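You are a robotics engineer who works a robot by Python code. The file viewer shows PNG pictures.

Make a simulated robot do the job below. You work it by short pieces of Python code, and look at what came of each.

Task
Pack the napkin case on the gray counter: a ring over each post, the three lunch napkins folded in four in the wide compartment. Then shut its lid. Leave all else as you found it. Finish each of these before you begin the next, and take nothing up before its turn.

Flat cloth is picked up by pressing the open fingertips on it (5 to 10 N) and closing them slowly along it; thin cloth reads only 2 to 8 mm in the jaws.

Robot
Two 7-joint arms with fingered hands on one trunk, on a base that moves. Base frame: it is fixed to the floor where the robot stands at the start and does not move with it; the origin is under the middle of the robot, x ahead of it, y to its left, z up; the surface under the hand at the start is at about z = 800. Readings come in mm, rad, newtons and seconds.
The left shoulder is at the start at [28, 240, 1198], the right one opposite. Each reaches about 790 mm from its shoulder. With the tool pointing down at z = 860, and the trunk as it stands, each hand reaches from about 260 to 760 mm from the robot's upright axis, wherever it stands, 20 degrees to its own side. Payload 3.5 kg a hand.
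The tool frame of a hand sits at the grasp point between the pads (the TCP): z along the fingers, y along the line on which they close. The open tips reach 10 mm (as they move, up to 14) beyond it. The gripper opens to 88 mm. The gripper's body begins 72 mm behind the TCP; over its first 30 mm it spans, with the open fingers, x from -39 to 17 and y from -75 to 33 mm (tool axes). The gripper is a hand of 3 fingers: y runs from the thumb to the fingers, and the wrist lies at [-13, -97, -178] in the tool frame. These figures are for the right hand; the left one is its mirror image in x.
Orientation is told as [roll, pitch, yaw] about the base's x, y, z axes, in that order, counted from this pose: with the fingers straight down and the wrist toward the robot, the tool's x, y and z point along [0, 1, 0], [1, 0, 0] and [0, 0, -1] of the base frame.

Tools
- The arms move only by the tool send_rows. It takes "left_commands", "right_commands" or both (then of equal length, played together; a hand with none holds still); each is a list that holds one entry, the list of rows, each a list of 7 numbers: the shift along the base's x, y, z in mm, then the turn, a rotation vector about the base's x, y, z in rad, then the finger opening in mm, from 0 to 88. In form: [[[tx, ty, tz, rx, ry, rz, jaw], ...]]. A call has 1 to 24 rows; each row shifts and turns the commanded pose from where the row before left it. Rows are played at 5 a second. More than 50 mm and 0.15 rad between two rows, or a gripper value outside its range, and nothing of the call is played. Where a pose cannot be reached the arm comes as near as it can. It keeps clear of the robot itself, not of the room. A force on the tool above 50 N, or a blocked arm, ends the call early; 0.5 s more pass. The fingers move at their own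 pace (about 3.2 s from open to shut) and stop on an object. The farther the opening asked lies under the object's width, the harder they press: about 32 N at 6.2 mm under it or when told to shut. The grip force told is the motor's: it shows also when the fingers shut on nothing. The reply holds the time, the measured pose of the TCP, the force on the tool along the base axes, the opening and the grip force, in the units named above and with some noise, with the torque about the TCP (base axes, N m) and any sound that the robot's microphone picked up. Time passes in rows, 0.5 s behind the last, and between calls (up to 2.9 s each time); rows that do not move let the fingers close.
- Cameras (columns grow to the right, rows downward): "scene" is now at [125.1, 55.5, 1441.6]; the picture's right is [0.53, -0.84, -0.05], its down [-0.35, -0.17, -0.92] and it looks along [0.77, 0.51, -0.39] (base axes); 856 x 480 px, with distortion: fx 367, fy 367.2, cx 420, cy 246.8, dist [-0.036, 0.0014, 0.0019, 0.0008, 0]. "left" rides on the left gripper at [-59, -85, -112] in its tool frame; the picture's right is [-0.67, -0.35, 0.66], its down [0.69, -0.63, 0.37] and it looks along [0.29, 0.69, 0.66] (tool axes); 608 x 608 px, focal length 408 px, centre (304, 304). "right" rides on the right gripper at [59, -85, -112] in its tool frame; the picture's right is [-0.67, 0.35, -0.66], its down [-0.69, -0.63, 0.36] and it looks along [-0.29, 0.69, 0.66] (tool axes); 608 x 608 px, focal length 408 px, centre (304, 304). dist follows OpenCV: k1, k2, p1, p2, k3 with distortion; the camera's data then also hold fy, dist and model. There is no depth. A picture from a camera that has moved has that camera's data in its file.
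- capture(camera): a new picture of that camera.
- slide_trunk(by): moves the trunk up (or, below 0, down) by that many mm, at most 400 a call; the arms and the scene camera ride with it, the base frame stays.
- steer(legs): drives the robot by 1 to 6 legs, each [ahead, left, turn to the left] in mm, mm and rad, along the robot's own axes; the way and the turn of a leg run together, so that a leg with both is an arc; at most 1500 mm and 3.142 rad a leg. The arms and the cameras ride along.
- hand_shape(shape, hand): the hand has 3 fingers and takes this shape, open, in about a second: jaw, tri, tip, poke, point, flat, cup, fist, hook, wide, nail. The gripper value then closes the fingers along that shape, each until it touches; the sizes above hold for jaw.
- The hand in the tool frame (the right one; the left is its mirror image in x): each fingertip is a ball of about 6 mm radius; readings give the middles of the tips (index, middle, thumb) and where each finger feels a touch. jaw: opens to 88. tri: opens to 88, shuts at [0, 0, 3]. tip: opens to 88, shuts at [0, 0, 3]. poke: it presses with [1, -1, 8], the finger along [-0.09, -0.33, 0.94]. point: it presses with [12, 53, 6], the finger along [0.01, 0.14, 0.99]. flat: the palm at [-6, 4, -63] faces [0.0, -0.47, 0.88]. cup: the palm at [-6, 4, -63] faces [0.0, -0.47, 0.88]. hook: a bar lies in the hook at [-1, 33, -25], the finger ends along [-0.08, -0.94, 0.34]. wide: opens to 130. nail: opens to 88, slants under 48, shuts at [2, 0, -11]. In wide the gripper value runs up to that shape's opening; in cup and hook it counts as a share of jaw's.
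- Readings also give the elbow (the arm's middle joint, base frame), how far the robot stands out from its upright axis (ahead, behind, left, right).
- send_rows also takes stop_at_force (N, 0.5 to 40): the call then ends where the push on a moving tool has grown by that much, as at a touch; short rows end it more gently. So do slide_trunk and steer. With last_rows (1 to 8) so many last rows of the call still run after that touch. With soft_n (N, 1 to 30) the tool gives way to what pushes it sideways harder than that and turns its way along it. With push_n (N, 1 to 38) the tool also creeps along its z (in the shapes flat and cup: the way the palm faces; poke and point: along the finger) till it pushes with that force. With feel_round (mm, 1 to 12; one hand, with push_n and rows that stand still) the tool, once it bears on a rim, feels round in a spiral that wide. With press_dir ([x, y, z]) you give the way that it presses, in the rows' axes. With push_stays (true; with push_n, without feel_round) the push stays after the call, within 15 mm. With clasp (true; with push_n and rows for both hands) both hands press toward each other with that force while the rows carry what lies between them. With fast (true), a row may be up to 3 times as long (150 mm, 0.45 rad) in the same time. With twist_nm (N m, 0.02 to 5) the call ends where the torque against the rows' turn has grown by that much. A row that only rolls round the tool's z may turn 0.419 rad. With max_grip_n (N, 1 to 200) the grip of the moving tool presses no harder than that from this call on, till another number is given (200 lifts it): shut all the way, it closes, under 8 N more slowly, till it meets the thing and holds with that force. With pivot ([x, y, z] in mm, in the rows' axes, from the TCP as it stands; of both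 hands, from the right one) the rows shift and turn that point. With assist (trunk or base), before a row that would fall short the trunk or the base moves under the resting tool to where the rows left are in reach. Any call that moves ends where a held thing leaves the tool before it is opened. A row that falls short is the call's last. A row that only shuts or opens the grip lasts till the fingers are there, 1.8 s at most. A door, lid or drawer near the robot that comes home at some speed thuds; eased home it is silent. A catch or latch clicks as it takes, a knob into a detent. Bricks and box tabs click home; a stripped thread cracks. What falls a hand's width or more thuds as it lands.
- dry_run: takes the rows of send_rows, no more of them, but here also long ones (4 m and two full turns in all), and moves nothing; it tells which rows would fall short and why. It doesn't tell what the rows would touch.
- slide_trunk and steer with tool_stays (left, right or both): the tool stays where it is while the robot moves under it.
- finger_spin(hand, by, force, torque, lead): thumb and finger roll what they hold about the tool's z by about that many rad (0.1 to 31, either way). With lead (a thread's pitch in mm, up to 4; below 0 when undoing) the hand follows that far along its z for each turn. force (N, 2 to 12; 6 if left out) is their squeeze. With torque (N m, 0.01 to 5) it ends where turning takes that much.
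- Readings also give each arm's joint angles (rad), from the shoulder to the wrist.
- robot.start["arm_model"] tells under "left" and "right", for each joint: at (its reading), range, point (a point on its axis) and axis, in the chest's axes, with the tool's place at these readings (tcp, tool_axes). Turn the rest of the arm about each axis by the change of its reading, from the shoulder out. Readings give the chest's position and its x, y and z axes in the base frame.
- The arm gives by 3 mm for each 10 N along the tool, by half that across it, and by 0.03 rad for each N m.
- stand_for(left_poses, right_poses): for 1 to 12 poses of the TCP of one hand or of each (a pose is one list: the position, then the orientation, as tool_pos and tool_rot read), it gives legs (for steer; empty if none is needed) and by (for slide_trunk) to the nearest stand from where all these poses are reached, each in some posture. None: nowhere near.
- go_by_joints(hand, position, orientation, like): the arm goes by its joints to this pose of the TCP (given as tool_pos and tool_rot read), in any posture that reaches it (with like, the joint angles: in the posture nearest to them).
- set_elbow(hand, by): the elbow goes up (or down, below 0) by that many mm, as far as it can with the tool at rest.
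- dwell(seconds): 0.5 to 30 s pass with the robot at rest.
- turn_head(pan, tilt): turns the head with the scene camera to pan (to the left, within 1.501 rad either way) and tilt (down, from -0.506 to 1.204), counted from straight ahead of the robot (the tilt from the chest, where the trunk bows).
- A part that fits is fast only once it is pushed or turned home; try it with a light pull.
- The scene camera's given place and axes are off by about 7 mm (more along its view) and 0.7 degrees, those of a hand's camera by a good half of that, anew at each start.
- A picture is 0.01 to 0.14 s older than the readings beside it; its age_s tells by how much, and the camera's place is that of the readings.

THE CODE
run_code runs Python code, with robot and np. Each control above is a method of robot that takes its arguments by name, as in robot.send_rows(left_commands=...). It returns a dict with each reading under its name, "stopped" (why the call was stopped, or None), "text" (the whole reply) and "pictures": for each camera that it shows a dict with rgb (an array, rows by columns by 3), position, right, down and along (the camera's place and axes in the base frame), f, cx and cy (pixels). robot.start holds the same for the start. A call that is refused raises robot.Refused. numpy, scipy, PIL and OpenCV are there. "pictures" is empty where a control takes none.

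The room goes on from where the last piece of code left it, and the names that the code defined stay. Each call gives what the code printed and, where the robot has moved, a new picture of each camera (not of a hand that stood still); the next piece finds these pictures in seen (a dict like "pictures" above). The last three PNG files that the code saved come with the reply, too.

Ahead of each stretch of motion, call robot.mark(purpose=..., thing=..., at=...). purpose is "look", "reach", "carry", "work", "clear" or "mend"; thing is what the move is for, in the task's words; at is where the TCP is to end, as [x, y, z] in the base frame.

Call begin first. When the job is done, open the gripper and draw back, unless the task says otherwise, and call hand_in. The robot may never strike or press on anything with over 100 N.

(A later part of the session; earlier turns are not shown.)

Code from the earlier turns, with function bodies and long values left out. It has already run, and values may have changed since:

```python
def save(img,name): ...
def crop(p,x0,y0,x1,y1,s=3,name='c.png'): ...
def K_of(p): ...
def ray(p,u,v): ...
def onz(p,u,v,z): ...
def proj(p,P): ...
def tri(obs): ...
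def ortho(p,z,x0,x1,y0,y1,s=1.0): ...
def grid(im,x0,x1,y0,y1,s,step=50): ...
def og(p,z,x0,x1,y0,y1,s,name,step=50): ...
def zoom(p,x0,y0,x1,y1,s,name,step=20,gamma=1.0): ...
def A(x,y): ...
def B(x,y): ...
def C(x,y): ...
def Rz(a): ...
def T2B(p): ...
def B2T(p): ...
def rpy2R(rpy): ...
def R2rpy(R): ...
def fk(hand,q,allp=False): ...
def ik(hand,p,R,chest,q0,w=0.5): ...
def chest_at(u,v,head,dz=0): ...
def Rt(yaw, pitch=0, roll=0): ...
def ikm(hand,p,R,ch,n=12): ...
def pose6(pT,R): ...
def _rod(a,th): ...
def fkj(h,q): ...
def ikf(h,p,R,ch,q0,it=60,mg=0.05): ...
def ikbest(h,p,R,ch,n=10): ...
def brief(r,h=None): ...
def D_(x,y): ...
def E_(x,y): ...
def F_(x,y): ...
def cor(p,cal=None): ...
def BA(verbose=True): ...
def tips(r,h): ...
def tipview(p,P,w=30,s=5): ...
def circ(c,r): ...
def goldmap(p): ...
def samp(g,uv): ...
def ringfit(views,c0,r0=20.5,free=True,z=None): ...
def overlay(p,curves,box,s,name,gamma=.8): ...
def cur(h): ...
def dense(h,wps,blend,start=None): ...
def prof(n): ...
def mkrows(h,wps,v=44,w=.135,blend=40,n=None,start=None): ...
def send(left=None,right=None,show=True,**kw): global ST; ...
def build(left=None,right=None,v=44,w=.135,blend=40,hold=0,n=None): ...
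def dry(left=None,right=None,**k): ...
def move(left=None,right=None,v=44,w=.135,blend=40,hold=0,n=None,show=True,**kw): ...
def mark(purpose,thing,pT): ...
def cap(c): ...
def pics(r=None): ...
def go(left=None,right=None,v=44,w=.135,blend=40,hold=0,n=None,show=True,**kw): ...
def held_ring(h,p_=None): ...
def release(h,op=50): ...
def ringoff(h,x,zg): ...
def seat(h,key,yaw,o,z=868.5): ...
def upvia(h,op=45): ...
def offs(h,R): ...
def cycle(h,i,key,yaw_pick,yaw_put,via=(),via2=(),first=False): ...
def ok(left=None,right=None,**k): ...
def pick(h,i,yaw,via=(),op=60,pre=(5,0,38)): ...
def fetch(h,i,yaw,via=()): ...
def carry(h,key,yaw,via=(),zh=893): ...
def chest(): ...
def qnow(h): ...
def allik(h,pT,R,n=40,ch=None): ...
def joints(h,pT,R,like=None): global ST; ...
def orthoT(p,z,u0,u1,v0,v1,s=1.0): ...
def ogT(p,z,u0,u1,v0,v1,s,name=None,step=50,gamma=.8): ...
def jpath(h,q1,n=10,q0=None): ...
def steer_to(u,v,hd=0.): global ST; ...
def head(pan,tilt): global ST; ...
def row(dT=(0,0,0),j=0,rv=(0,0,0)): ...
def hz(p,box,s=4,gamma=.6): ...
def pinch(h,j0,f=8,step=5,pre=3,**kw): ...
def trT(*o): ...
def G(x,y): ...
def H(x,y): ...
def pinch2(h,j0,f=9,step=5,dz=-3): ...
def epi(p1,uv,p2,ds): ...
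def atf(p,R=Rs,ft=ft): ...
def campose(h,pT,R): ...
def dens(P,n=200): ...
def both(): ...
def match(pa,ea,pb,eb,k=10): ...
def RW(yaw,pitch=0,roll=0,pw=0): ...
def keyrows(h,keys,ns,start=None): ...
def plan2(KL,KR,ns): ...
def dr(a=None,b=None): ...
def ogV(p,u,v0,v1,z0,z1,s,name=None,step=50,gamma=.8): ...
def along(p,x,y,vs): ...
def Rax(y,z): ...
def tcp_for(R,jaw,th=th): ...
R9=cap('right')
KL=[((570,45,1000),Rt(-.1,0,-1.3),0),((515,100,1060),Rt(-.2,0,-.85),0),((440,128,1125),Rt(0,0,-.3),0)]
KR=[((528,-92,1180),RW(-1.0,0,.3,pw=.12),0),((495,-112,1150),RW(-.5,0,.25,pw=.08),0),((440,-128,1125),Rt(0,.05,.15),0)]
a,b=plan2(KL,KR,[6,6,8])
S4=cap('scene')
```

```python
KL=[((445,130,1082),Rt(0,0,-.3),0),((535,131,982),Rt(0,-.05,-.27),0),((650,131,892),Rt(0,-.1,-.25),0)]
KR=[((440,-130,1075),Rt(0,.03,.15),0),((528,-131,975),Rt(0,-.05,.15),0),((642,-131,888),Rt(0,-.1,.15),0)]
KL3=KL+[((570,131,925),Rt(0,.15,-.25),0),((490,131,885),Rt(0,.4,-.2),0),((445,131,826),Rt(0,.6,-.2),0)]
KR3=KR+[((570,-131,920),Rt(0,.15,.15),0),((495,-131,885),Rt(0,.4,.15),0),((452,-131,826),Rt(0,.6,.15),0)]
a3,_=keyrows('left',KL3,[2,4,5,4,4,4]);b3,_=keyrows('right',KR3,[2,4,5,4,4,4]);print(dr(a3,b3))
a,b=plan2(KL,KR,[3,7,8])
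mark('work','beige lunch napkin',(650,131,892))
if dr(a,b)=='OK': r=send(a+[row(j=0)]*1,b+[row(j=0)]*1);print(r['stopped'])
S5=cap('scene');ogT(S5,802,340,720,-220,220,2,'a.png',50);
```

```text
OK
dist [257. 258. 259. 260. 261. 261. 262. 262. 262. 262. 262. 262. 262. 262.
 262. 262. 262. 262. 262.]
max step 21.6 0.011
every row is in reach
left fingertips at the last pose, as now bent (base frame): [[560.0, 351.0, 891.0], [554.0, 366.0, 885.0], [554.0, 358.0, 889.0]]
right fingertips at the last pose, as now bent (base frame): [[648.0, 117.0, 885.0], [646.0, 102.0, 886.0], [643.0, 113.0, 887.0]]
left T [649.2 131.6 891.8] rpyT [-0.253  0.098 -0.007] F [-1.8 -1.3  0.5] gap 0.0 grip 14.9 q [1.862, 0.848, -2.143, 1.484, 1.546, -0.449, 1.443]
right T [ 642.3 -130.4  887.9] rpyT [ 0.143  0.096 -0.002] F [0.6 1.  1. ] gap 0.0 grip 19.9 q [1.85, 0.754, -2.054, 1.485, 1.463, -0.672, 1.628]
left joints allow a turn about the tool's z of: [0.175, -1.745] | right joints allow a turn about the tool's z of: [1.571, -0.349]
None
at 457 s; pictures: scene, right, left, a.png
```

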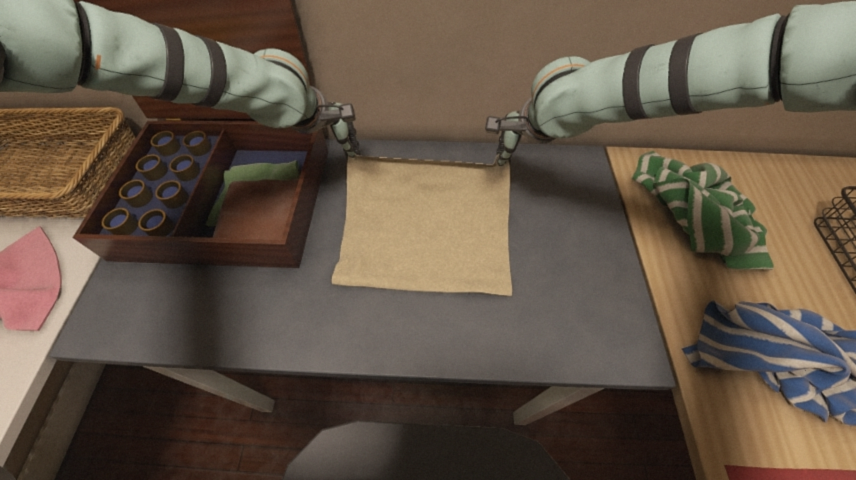

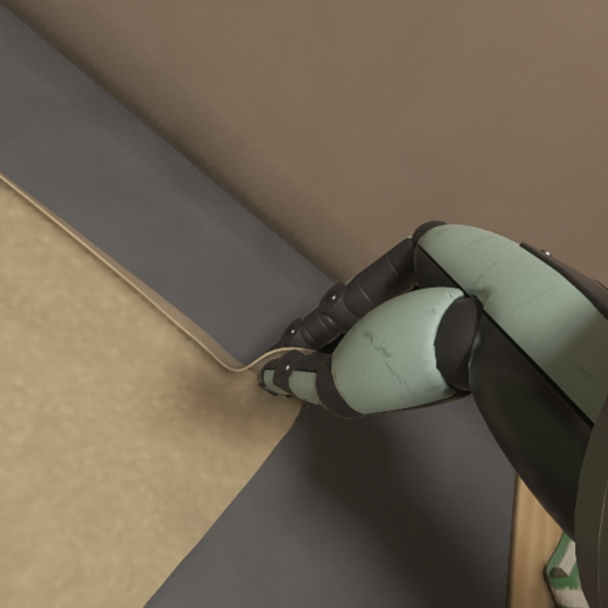

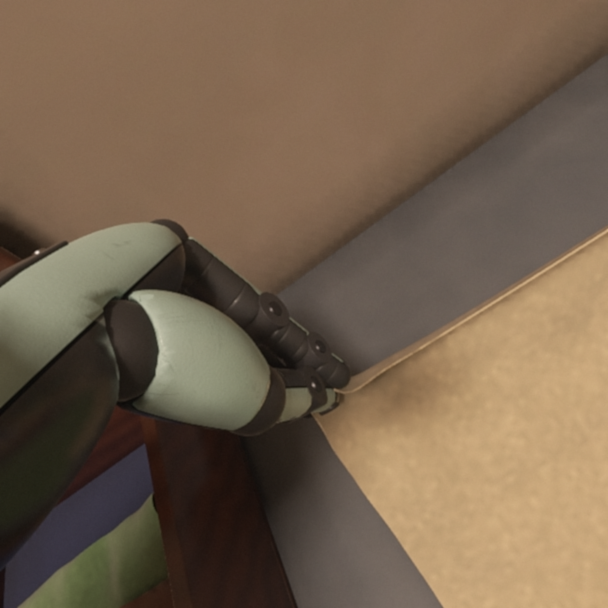

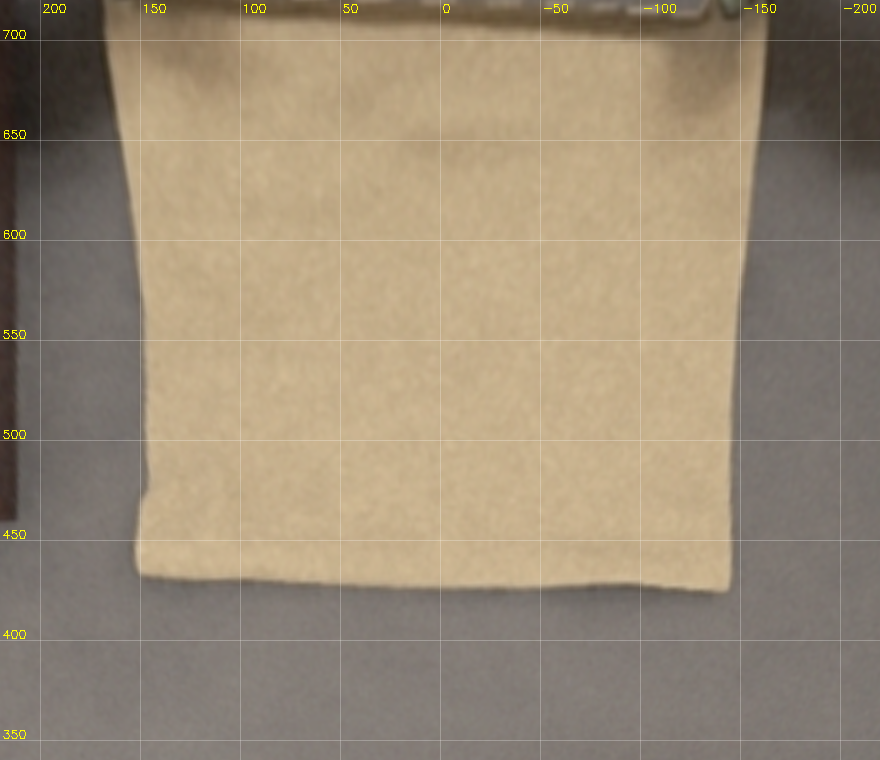

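```python
zoom(S5,320,250,400,305,10,'a.png',10,.8);zoom(S5,450,255,530,310,10,'b.png',10,.8)
```

```text
at 457 s; pictures: a.png, b.png
```

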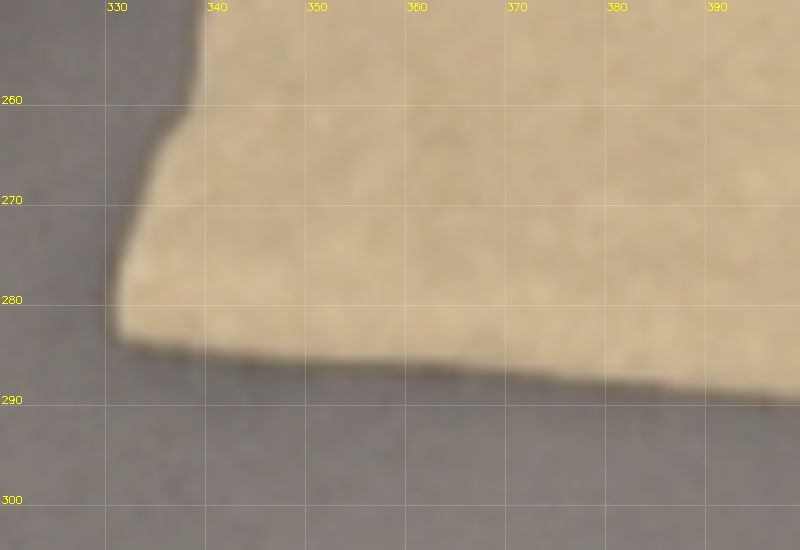

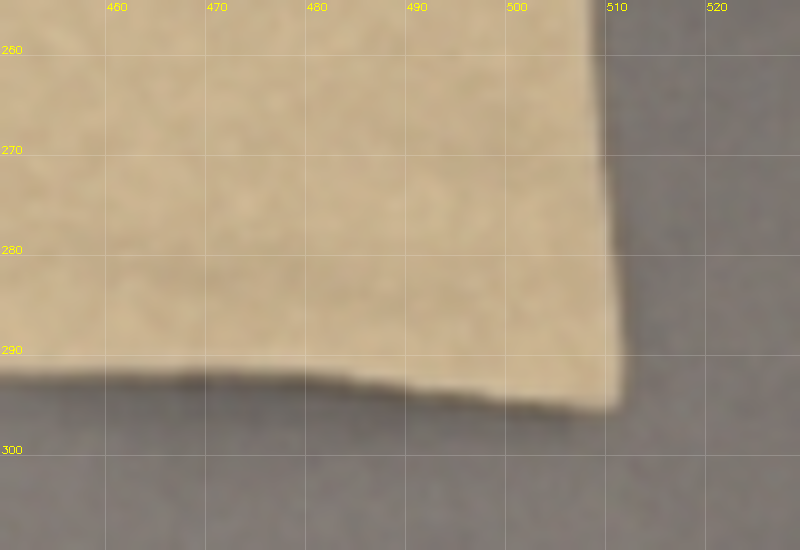

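```python
KL=[((572,132,925),Rt(0,.15,-.25),0),((492,133,888),Rt(0,.4,-.2),0),((445,134,826),Rt(0,.6,-.2),0)]
KR=[((568,-130,918),Rt(0,.15,.15),0),((492,-129,884),Rt(0,.4,.15),0),((446,-128,826),Rt(0,.6,.15),0)]
a,b=plan2(KL,KR,[5,5,6])
mark('work','beige lunch napkin',(445,134,826))
if dr(a,b)=='OK': r=send(a+[row(j=0)]*1,b+[row(j=0)]*1);print(r['stopped'])
S5=cap('scene');ogT(S5,810,380,640,-220,220,2.4,'a.png',50);
```

```text
dist [262. 262. 262. 262. 262. 262. 262. 262. 262. 262. 262. 262. 262. 262.
 262. 262. 262.]
max step 19.5 0.051
every row is in reach
left fingertips at the last pose, as now bent (base frame): [[369.0, 279.0, 825.0], [367.0, 296.0, 821.0], [365.0, 287.0, 822.0]]
right fingertips at the last pose, as now bent (base frame): [[466.0, 49.0, 826.0], [464.0, 34.0, 823.0], [460.0, 44.0, 824.0]]
left T [444.7 133.3 826.6] rpyT [-0.195 -0.597  0.   ] F [-1.1 -0.2  0.5] gap 0.0 grip 15.7 q [0.955, 1.025, -1.768, 2.279, -0.108, -1.723, 2.655]
right T [ 445.6 -128.1  825.7] rpyT [ 0.157 -0.593 -0.005] F [0.3 1.1 0.3] gap 0.0 grip 19.9 q [0.96, 0.857, -1.723, 2.241, 0.052, -1.89, 2.627]
left joints allow a turn about the tool's z of: [2.443, -1.745] | right joints allow a turn about the tool's z of: [1.571, -4.014]
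None
at 461 s; pictures: scene, right, left, a.png
```

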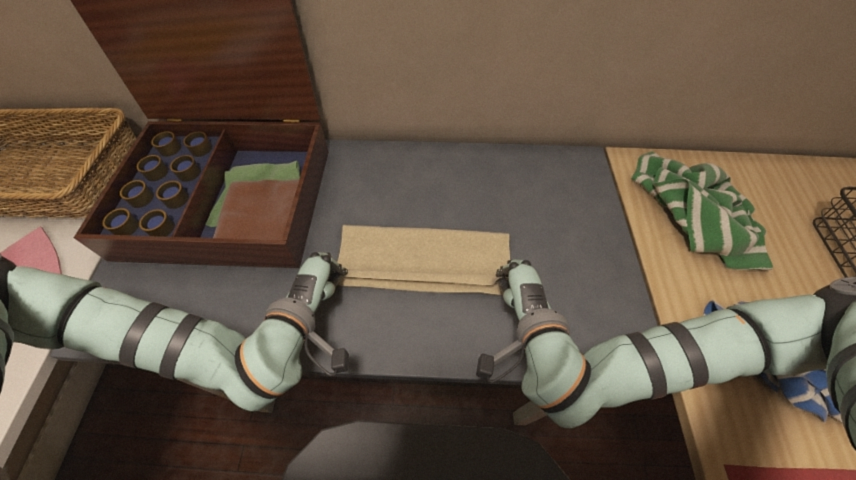

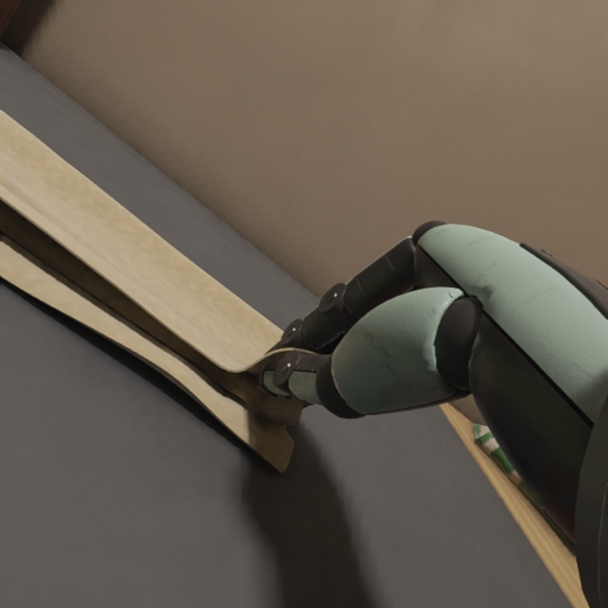

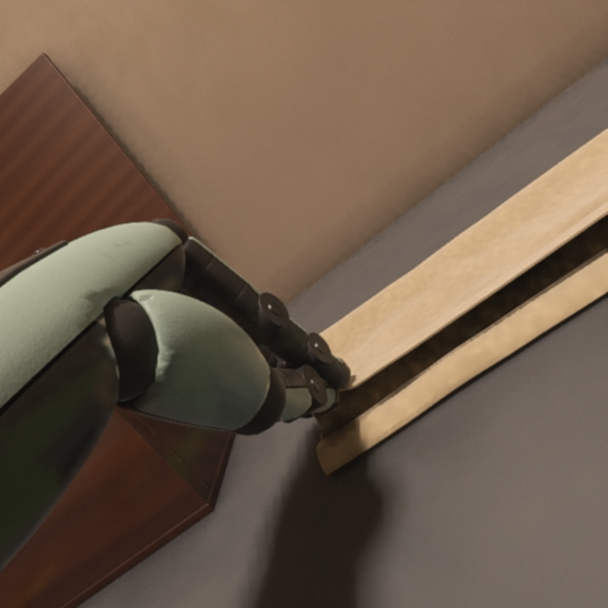

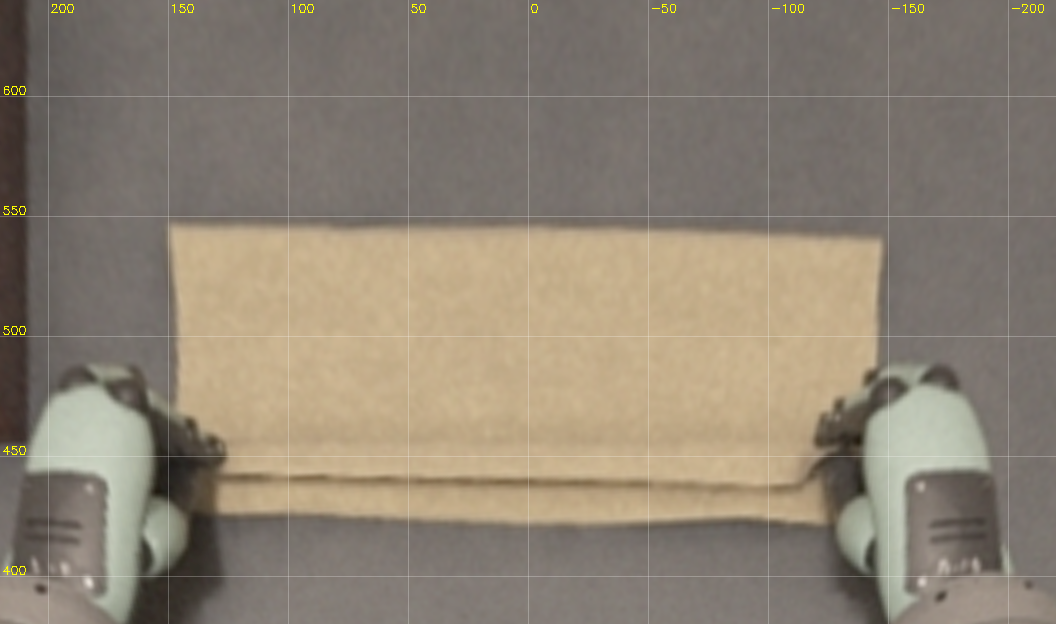

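```python
KL=[((490,133,915),Rt(0,.35,-.22),0),((575,131,1035),Rt(0,.15,-.22),0),((655,128,1125),Rt(0,.1,-.2),0)]
KR=[((490,-129,912),Rt(0,.35,.15),0),((575,-131,1030),Rt(0,.15,.15),0),((655,-134,1120),Rt(0,.1,.15),0)]
a,b=plan2(KL,KR,[5,6,7])
mark('mend','beige lunch napkin',(655,128,1125))
if dr(a,b)=='OK': r=send(a+[row(j=0)]*3,b+[row(j=0)]*3);print(r['stopped'])
S4=cap('scene');ogV(S4,655,-220,200,780,1180,2,'a.png');
```

```text
dist [261. 262. 262. 262. 262. 262. 262. 262. 262. 262. 262. 262. 262. 262.
 262. 262. 262. 262. 262.]
max step 26.2 0.05
every row is in reach
left fingertips at the last pose, as now bent (base frame): [[567.0, 350.0, 1124.0], [562.0, 366.0, 1118.0], [562.0, 357.0, 1122.0]]
right fingertips at the last pose, as now bent (base frame): [[661.0, 118.0, 1118.0], [660.0, 103.0, 1118.0], [657.0, 114.0, 1119.0]]
left T [ 655.5  127.9 1124.7] rpyT [-0.202 -0.101  0.004] F [-2.8 -0.3 -1.4] gap 0.0 grip 14.6 q [1.92, 1.112, -1.52, 1.62, 1.691, -1.129, 1.436]
right T [ 655.  -134.2 1119.8] rpyT [ 0.147 -0.11   0.003] F [ 1.1  0.4 -0.6] gap 0.0 grip 20.2 q [1.777, 0.995, -1.279, 1.604, 1.609, -1.37, 1.534]
left joints allow a turn about the tool's z of: [1.92, -1.745] | right joints allow a turn about the tool's z of: [1.571, -1.92]
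None
at 465 s; pictures: scene, right, left, a.png
```

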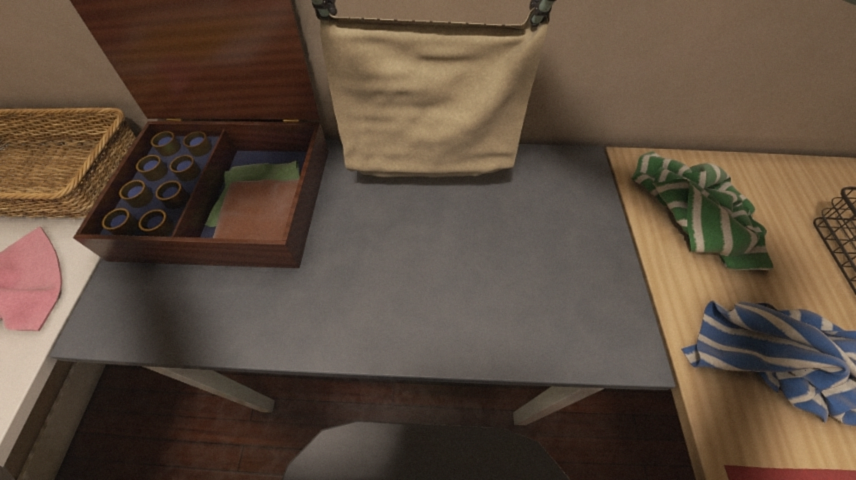

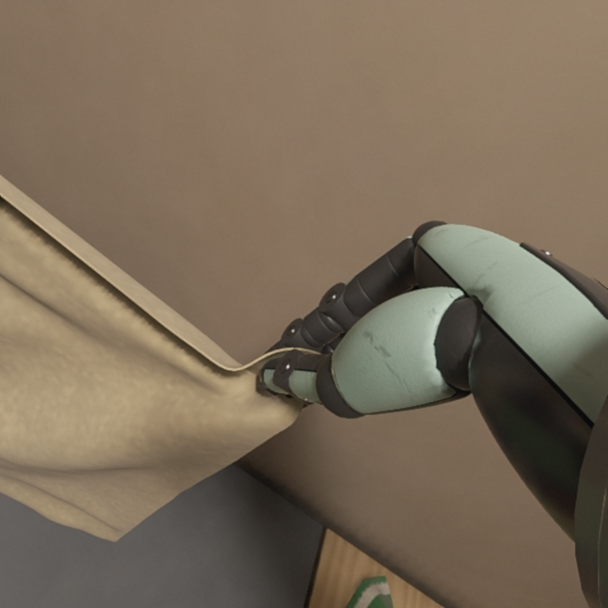

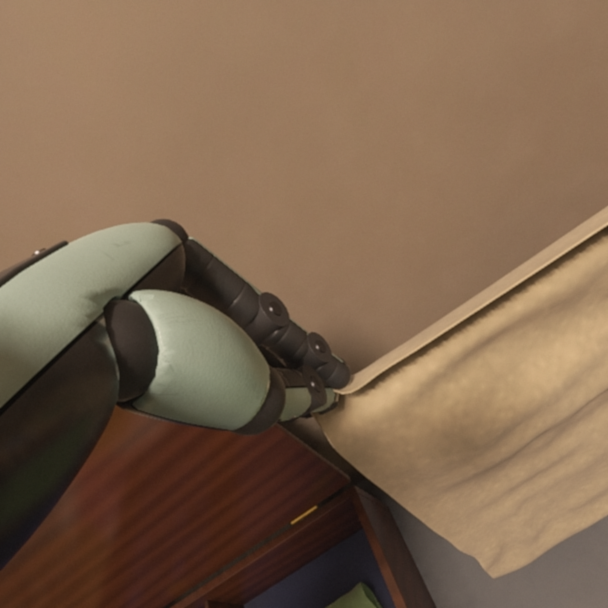

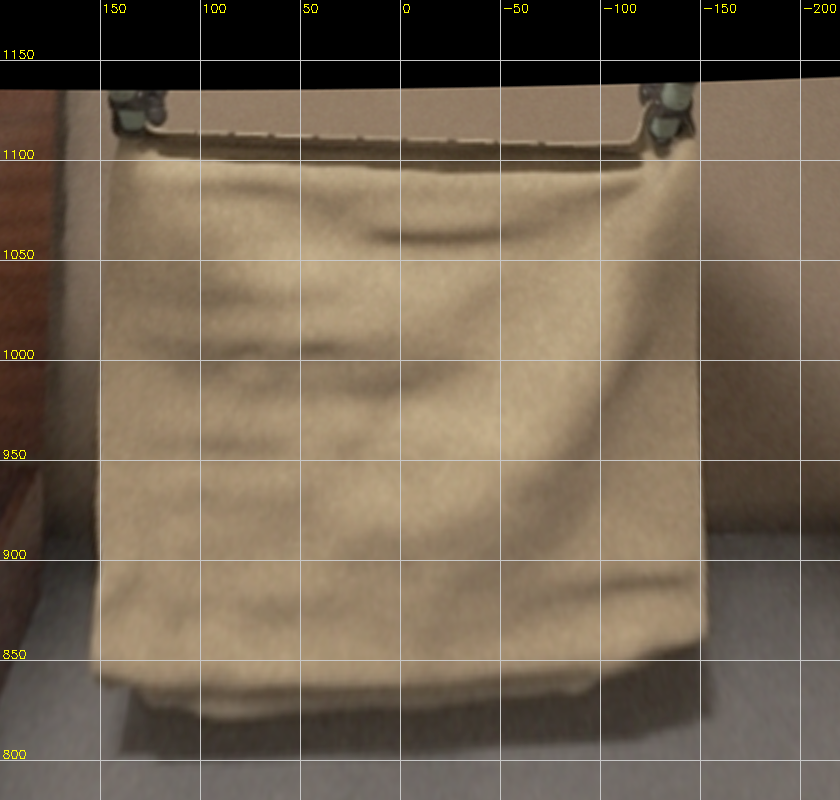

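```python
KL=[((628,128,1088),Rt(0,.12,-.2),0),((575,128,1030),Rt(0,.18,-.22),0),((490,128,950),Rt(0,.25,-.22),0),((415,128,890),Rt(0,.3,-.22),0)]
KR=[((628,-134,1082),Rt(0,.12,.15),0),((577,-134,1025),Rt(0,.18,.15),0),((495,-134,946),Rt(0,.25,.15),0),((422,-134,888),Rt(0,.3,.15),0)]
KL3=KL+[((490,128,920),Rt(0,0,-.22),0),((565,128,885),Rt(0,-.3,-.2),0),((615,128,826),Rt(0,-.5,-.15),0)]
KR3=KR+[((490,-134,915),Rt(0,0,.15),0),((565,-134,885),Rt(0,-.3,.15),0),((610,-134,826),Rt(0,-.5,.15),0)]
a3,_=keyrows('left',KL3,[2,3,3,3,4,4,4]);b3,_=keyrows('right',KR3,[2,3,3,3,4,4,4]);print(dr(a3,b3))
a,b=plan2(KL,KR,[3,4,6,6])
mark('mend','beige lunch napkin',(415,128,890))
if dr(a,b)=='OK': r=send(a,b);print(r['stopped'])
S5=cap('scene');ogT(S5,802,400,740,-220,220,2,'a.png',50);
```

```text
left hand would fall short: row 10, 11 (row 10: joint 4, 7 at its end (1 is at the shoulder); short by 20.0 mm and 0.017 rad; another posture of the arm reaches the last pose; with assist th
dist [262. 262. 262. 262. 262. 262. 262. 262. 262. 262. 262. 262. 262. 262.
 262. 262. 262. 262. 262. 262.]
max step 20.5 0.016
left hand would fall short: row 18, 19 (row 18: joint 4 at its end (1 is at the shoulder); short by 5.0 mm and 0.0 rad; the last pose is in reach with the trunk moved by 50.0 mm; with assist the robot looks for a place from which the rows are in reach)
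left fingertips at the last pose, as now bent (base frame): [[342.0, 263.0, 889.0], [339.0, 279.0, 883.0], [339.0, 271.0, 887.0]]
right fingertips
at 467 s; pictures: scene, a.png
```

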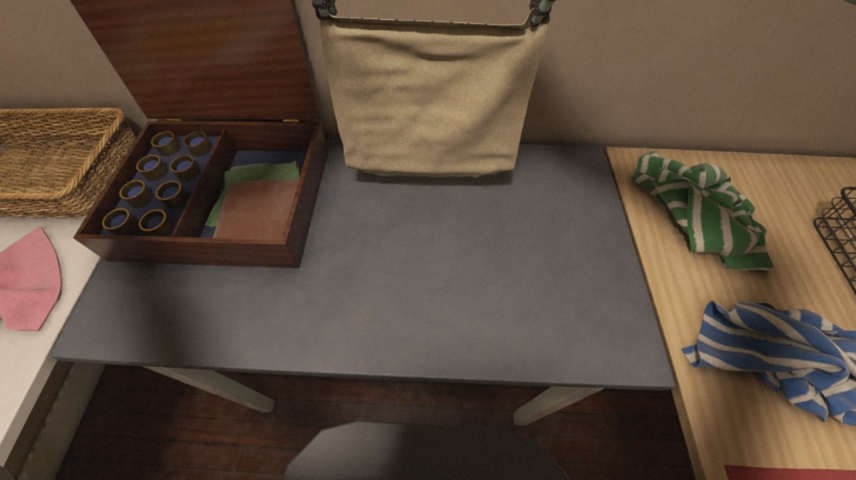

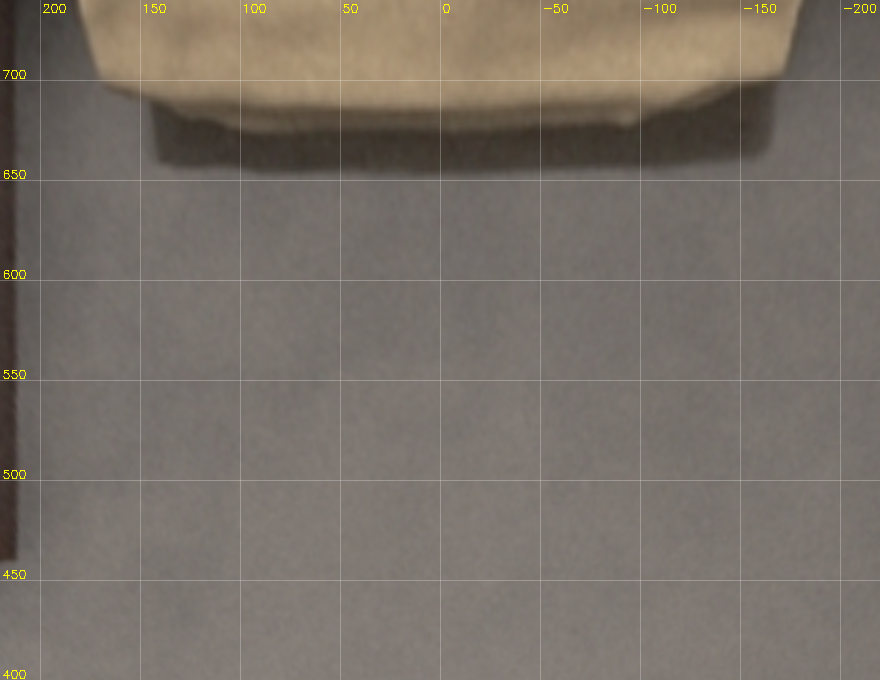

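```python
KL=[((628,128,1088),Rt(0,.1,-.2),0),((575,128,1030),Rt(0,.12,-.22),0),((492,128,950),Rt(0,.12,-.22),0),((425,128,892),Rt(0,.12,-.22),0)]
KR=[((628,-134,1082),Rt(0,.1,.15),0),((577,-134,1025),Rt(0,.12,.15),0),((497,-134,946),Rt(0,.15,.15),0),((432,-134,890),Rt(0,.15,.15),0)]
KL3=KL+[((490,128,920),Rt(0,0,-.22),0),((565,128,885),Rt(0,-.3,-.2),0),((625,128,826),Rt(0,-.5,-.15),0)]
KR3=KR+[((490,-134,915),Rt(0,0,.15),0),((565,-134,885),Rt(0,-.3,.15),0),((620,-134,826),Rt(0,-.5,.15),0)]
a3,_=keyrows('left',KL3,[2,3,3,3,4,4,4]);b3,_=keyrows('right',KR3,[2,3,3,3,4,4,4]);d3=dr(a3,b3);print(d3)
a,b=plan2(KL,KR,[3,4,6,6])
mark('mend','beige lunch napkin',(425,128,892))
if dr(a,b)=='OK' and d3=='OK': r=send(a,b);print(r['stopped'])
S5=cap('scene');ogT(S5,802,400,740,-220,220,2,'a.png',50);
```

```text
OK
dist [262. 262. 262. 262. 262. 262. 262. 262. 262. 262. 262. 262. 262. 262.
 262. 262. 262. 262. 262. 262.]
max step 20.5 0.007
every row is in reach
left fingertips at the last pose, as now bent (base frame): [[352.0, 267.0, 891.0], [348.0, 282.0, 885.0], [348.0, 275.0, 889.0]]
right fingertips at the last pose, as now bent (base frame): [[455.0, 38.0, 888.0], [452.0, 23.0, 888.0], [449.0, 34.0, 889.0]]
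left T [425.1 127.3 892.2] rpyT [-0.218 -0.12   0.   ] F [-2.4 -1.5  1.1] gap 0.0 grip 15.1 q [1.772, 1.108, -2.159, 2.512, 0.565, -1.365, 2.761]
right T [ 432.3 -134.5  889.8] rpyT [ 0.15  -0.143  0.   ] F [0.3 0.7 0.1] gap 0.0 grip 20.0 q [1.272, 1.047, -1.548, 2.471, 0.827, -1.712, 2.464]
left joints allow a turn about the tool's z of: [5.585, -0.349] | right joints allow a turn about the tool's z of: [0.349, -4.538]
None
at 472 s; pictures: scene, right, left, a.png
```

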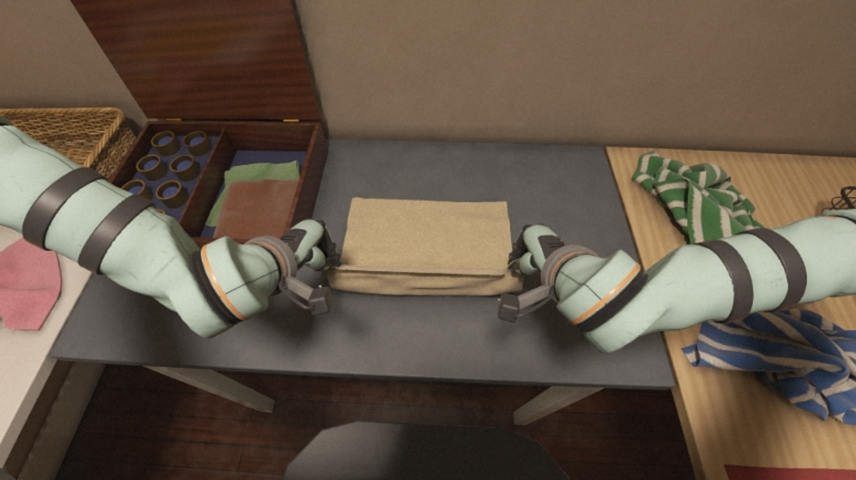

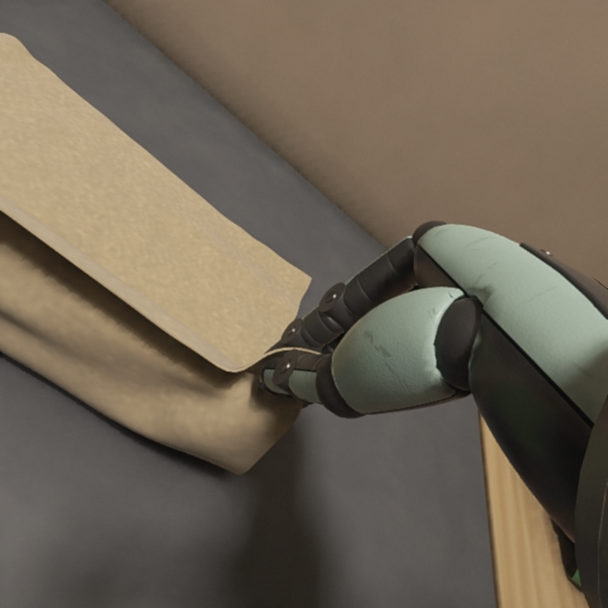

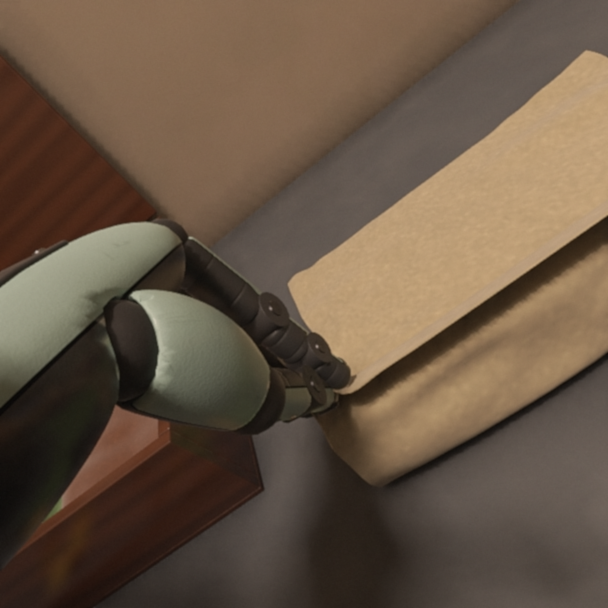

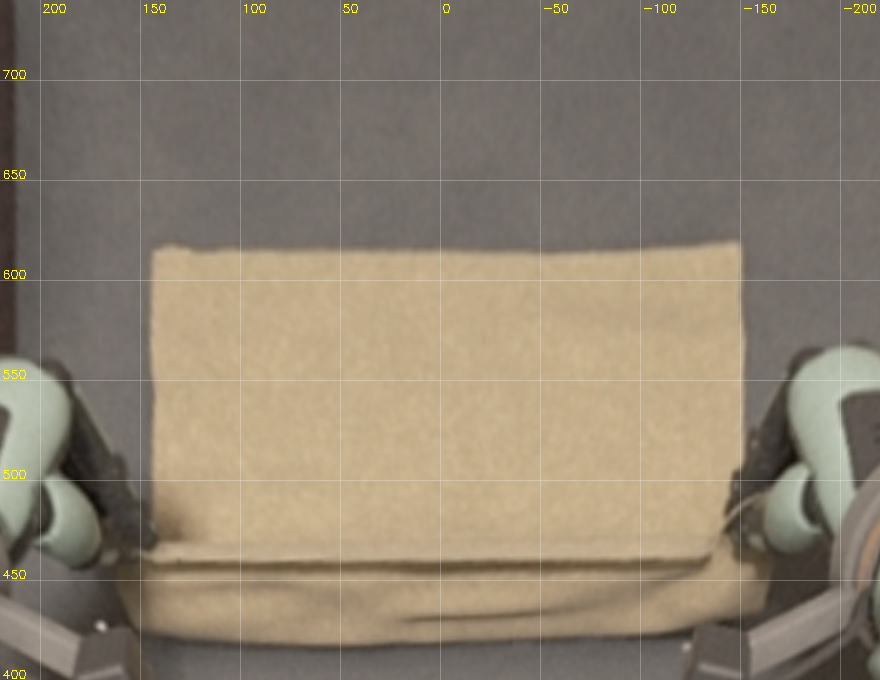

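```python
KL=[((478,128,922),Rt(0,-.05,-.22),0),((552,128,886),Rt(0,-.3,-.2),0),((602,128,826),Rt(0,-.5,-.15),0)]
KR=[((480,-134,916),Rt(0,-.05,.15),0),((550,-134,882),Rt(0,-.3,.15),0),((598,-134,826),Rt(0,-.5,.15),0)]
a,b=plan2(KL,KR,[4,5,6])
mark('work','beige lunch napkin',(602,128,826))
if dr(a,b)=='OK': r=send(a+[row(j=0)],b+[row(j=0)]);print(r['stopped'])
S5=cap('scene');ogT(S5,810,440,700,-220,220,2.4,'a.png',50);
```

```text
dist [262. 262. 262. 262. 262. 262. 262. 262. 262. 262. 262. 262. 262. 262.
 262. 262.]
max step 18.2 0.05
every row is in reach
left fingertips at the last pose, as now bent (base frame): [[516.0, 331.0, 825.0], [508.0, 346.0, 820.0], [511.0, 339.0, 824.0]]
right fingertips at the last pose, as now bent (base frame): [[606.0, 98.0, 821.0], [605.0, 83.0, 826.0], [602.0, 94.0, 826.0]]
left T [602.5 128.8 826.1] rpyT [-0.154  0.503 -0.002] F [-2.7 -1.2 -0.7] gap 0.0 grip 15.0 q [1.674, 0.716, -1.983, 1.22, 2.185, -0.897, 1.019]
right T [ 598.2 -133.7  827. ] rpyT [ 0.145  0.497 -0.003] F [ 0.5  0.9 -0.1] gap 0.0 grip 19.7 q [1.393, 0.696, -1.426, 1.232, 1.817, -1.281, 1.281]
left joints allow a turn about the tool's z of: [1.222, -1.222] | right joints allow a turn about the tool's z of: [1.222, -1.222]
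None
at 476 s; pictures: scene, right, left, a.png
```

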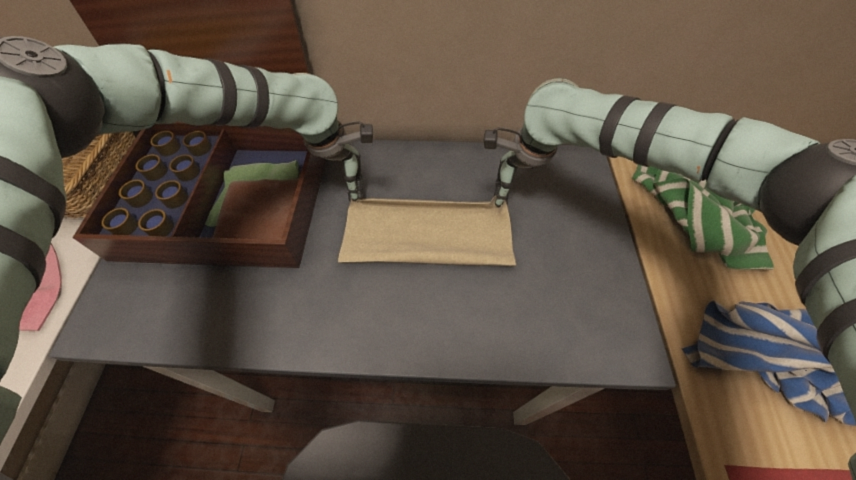

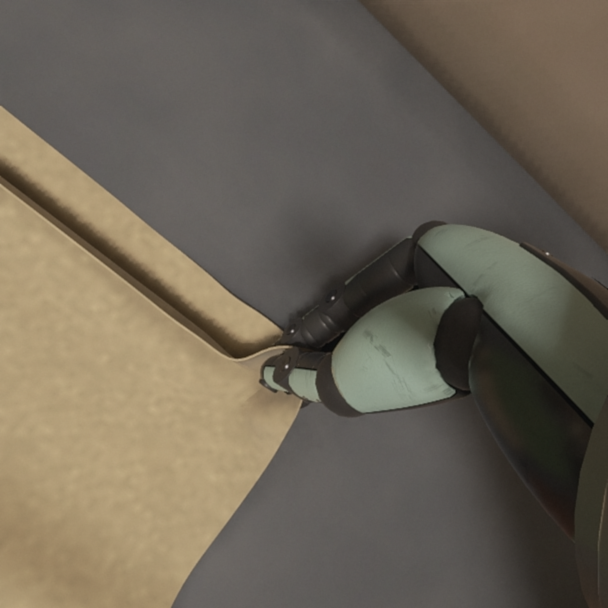

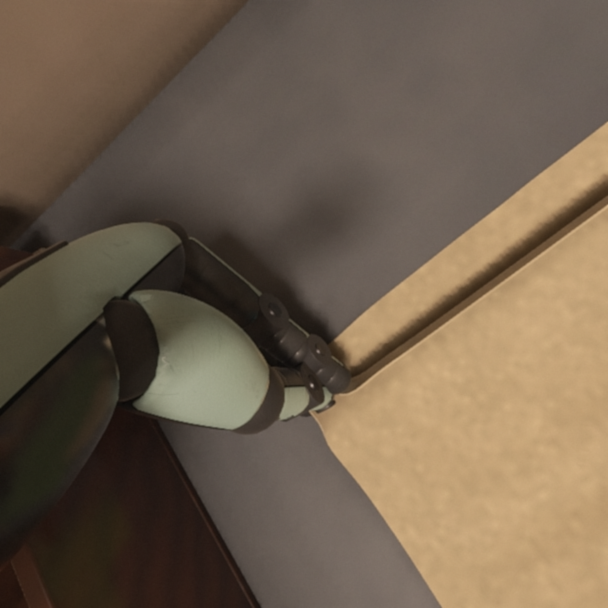

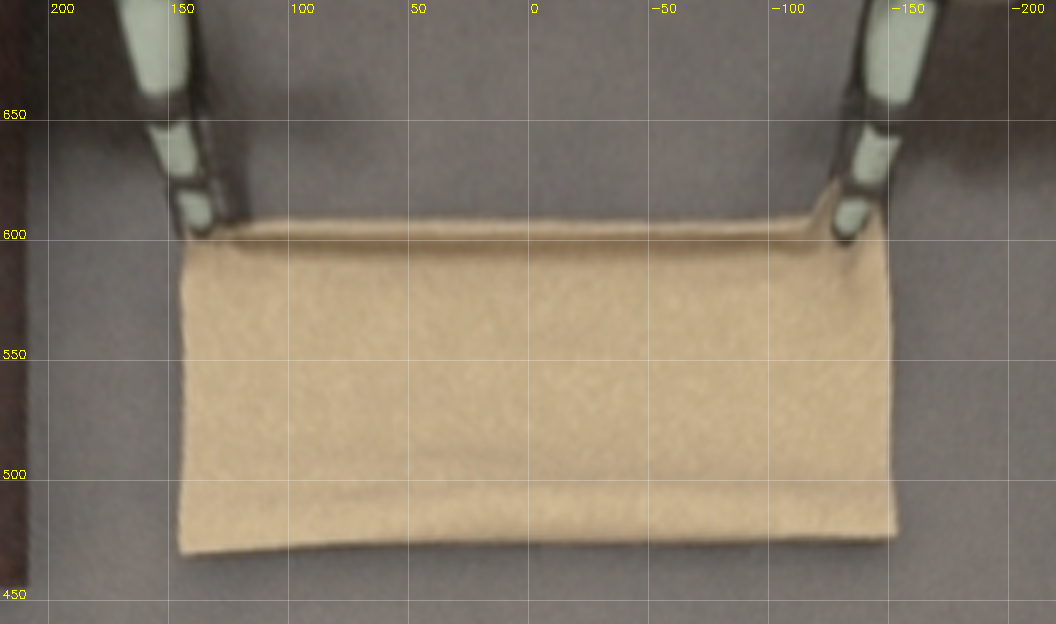

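```python
KL=[((604,128,824),Rt(0,-.5,-.15),26),((604,128,824),Rt(0,-.5,-.15),26),((634,128,832),Rt(0,-.45,-.15),26),((640,112,875),Rt(-.3,-.3,-.1),36),((590,40,880),Rt(-1.1,-.1,0),42),((546,-4,862),Rt(-1.57,-.015,0),42)]
KR=[((600,-134,824),Rt(0,-.5,.15),26),((600,-134,824),Rt(0,-.5,.15),26),((634,-136,832),Rt(0,-.45,.15),26),((640,-165,875),Rt(.2,-.2,.1),30),((600,-235,895),Rt(.85,.15,0),30),((570,-255,890),Rt(1.45,.4,0),30)]
a,b=plan2(KL,KR,[1,3,3,3,7,5]);d=dr(a,b);print(d)
mark('clear','beige lunch napkin',(546,-4,862))
if d=='OK': r=send(a,b);print(r['stopped'])
S5=cap('scene');ogT(S5,806,440,700,-220,220,2.4,'a.png',50);
```

```text
dist [263. 262. 262. 262. 262. 262. 263. 264. 267. 273. 277. 280. 281. 282.
 282. 281. 279. 276. 272. 268. 264. 259. 254.]
max step 21.9 0.13
every row is in reach
left fingertips at the last pose, as now bent (base frame): [[504.0, 193.0, 860.0], [521.0, 196.0, 857.0], [512.0, 195.0, 860.0]]
right fingertips at the last pose, as now bent (base frame): [[617.0, -26.0, 889.0], [630.0, -31.0, 888.0], [619.0, -33.0, 888.0]]
OK
left T [545.4  -4.1 861.9] rpyT [ 0.002  0.01  -1.569] F [-2.2  1.9 -0.8] gap 41.4 grip 0.0 q [1.442, 0.693, -1.468, 1.422, 2.173, -0.895, -0.543]
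right T [ 569.5 -254.9  890.4] rpyT [-0.002 -0.405  1.456] F [-0.3  0.9  1. ] gap 28.9 grip 0.1 q [0.852, 1.021, -0.728, 1.271, 2.658, -1.361, -1.059]
left joints allow a turn about the tool's z of: [1.222, -0.349] | right joints allow a turn about the tool's z of: [0.873, -1.222]
None
at 481 s; pictures: scene, right, left, a.png
```

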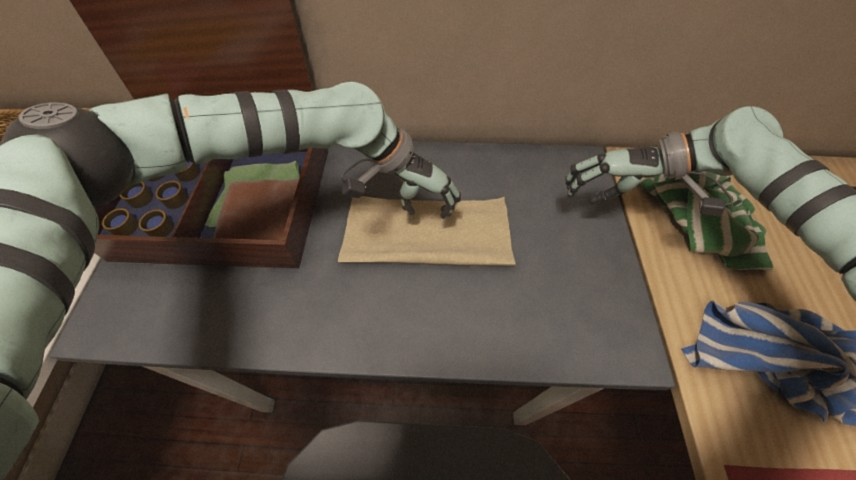

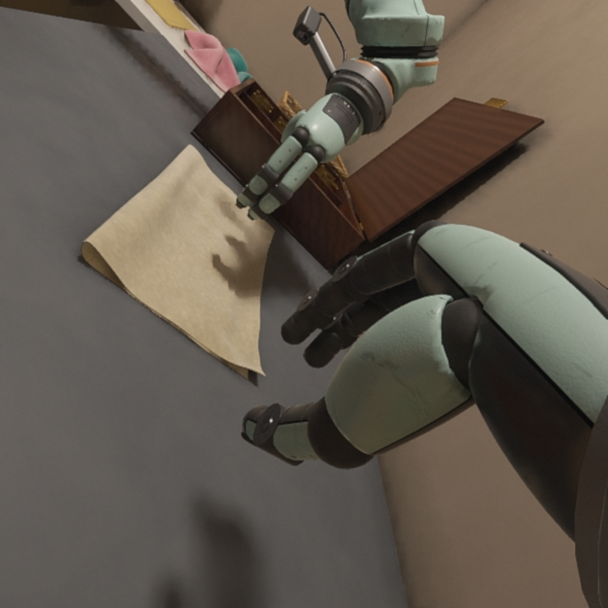

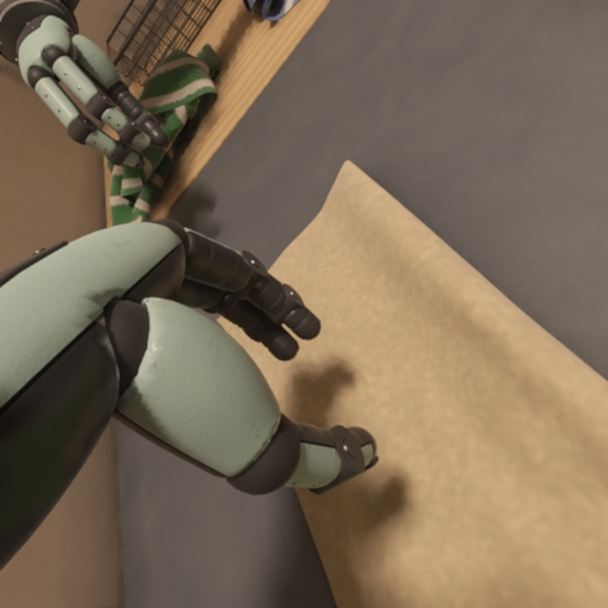

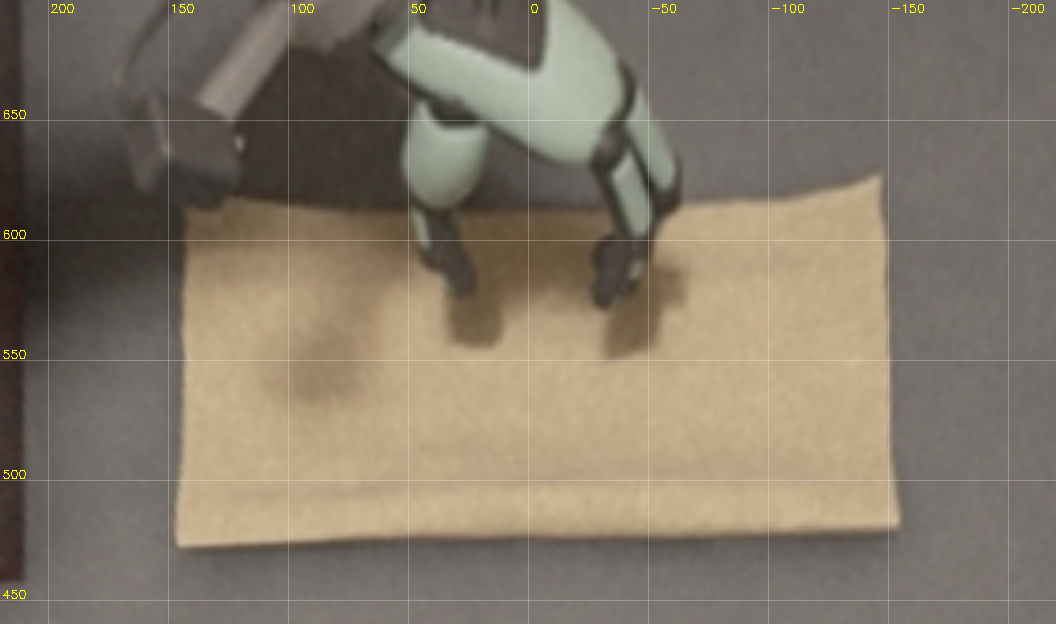

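```python
Rp=Rt(-1.55,-.015)
mark('reach','beige lunch napkin',(547,-5,811))
go([((547,-5,816),Rp,42)],None,v=20)
r=send(left=[row((0,0,-3),42)]+[row(j=42)]*4,push_n=9,max_grip_n=18);print([B2T(t).round(1) for t in tips(r,'left')])
r=send(left=[row(j=j) for j in (38,34,30,26,22,18,14,10,5,0,0,0)],push_n=9);print(r['left_fingertips'])
R5=cap('right');zoom(R5,60,100,340,400,3,'a.png',20,.7)
```

```text
left T [546.9  -5.1 816.1] rpyT [-0.005  0.019 -1.553] F [-1.6 -1.5 -0.5] gap 41.4 grip 0.0 q [1.361, 0.623, -1.47, 1.326, 2.128, -0.862, -0.595]
left joints allow a turn about the tool's z of: [1.047, -0.349]
left T [546.6  -6.3 810.3] rpyT [-0.003  0.007 -1.552] F [-1.8 -0.   9.7] gap 41.1 grip 0.1 q [1.34, 0.614, -1.457, 1.311, 2.126, -0.855, -0.618]
left joints allow a turn about the tool's z of: [1.047, -0.349]
[array([541.6, -32.3, 807.7]), array([556.6, -32.8, 807.3]), array([546.3,  21.7, 808.6])]
left T [547.   -5.9 809. ] rpyT [-0.005  0.016 -1.552] F [-3.1 -0.1  8.9] gap 8.9 grip 18.1 q [1.344, 0.609, -1.461, 1.304, 2.122, -0.862, -0.613]
left joints allow a turn about the tool's z of: [1.047, -0.349]
[[-4.9, 8.1, 2.2], [8.1, 9.3, 1.6], [-0.5, -1.3, -0.2]]
at 488 s; pictures: scene, left, a.png
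```

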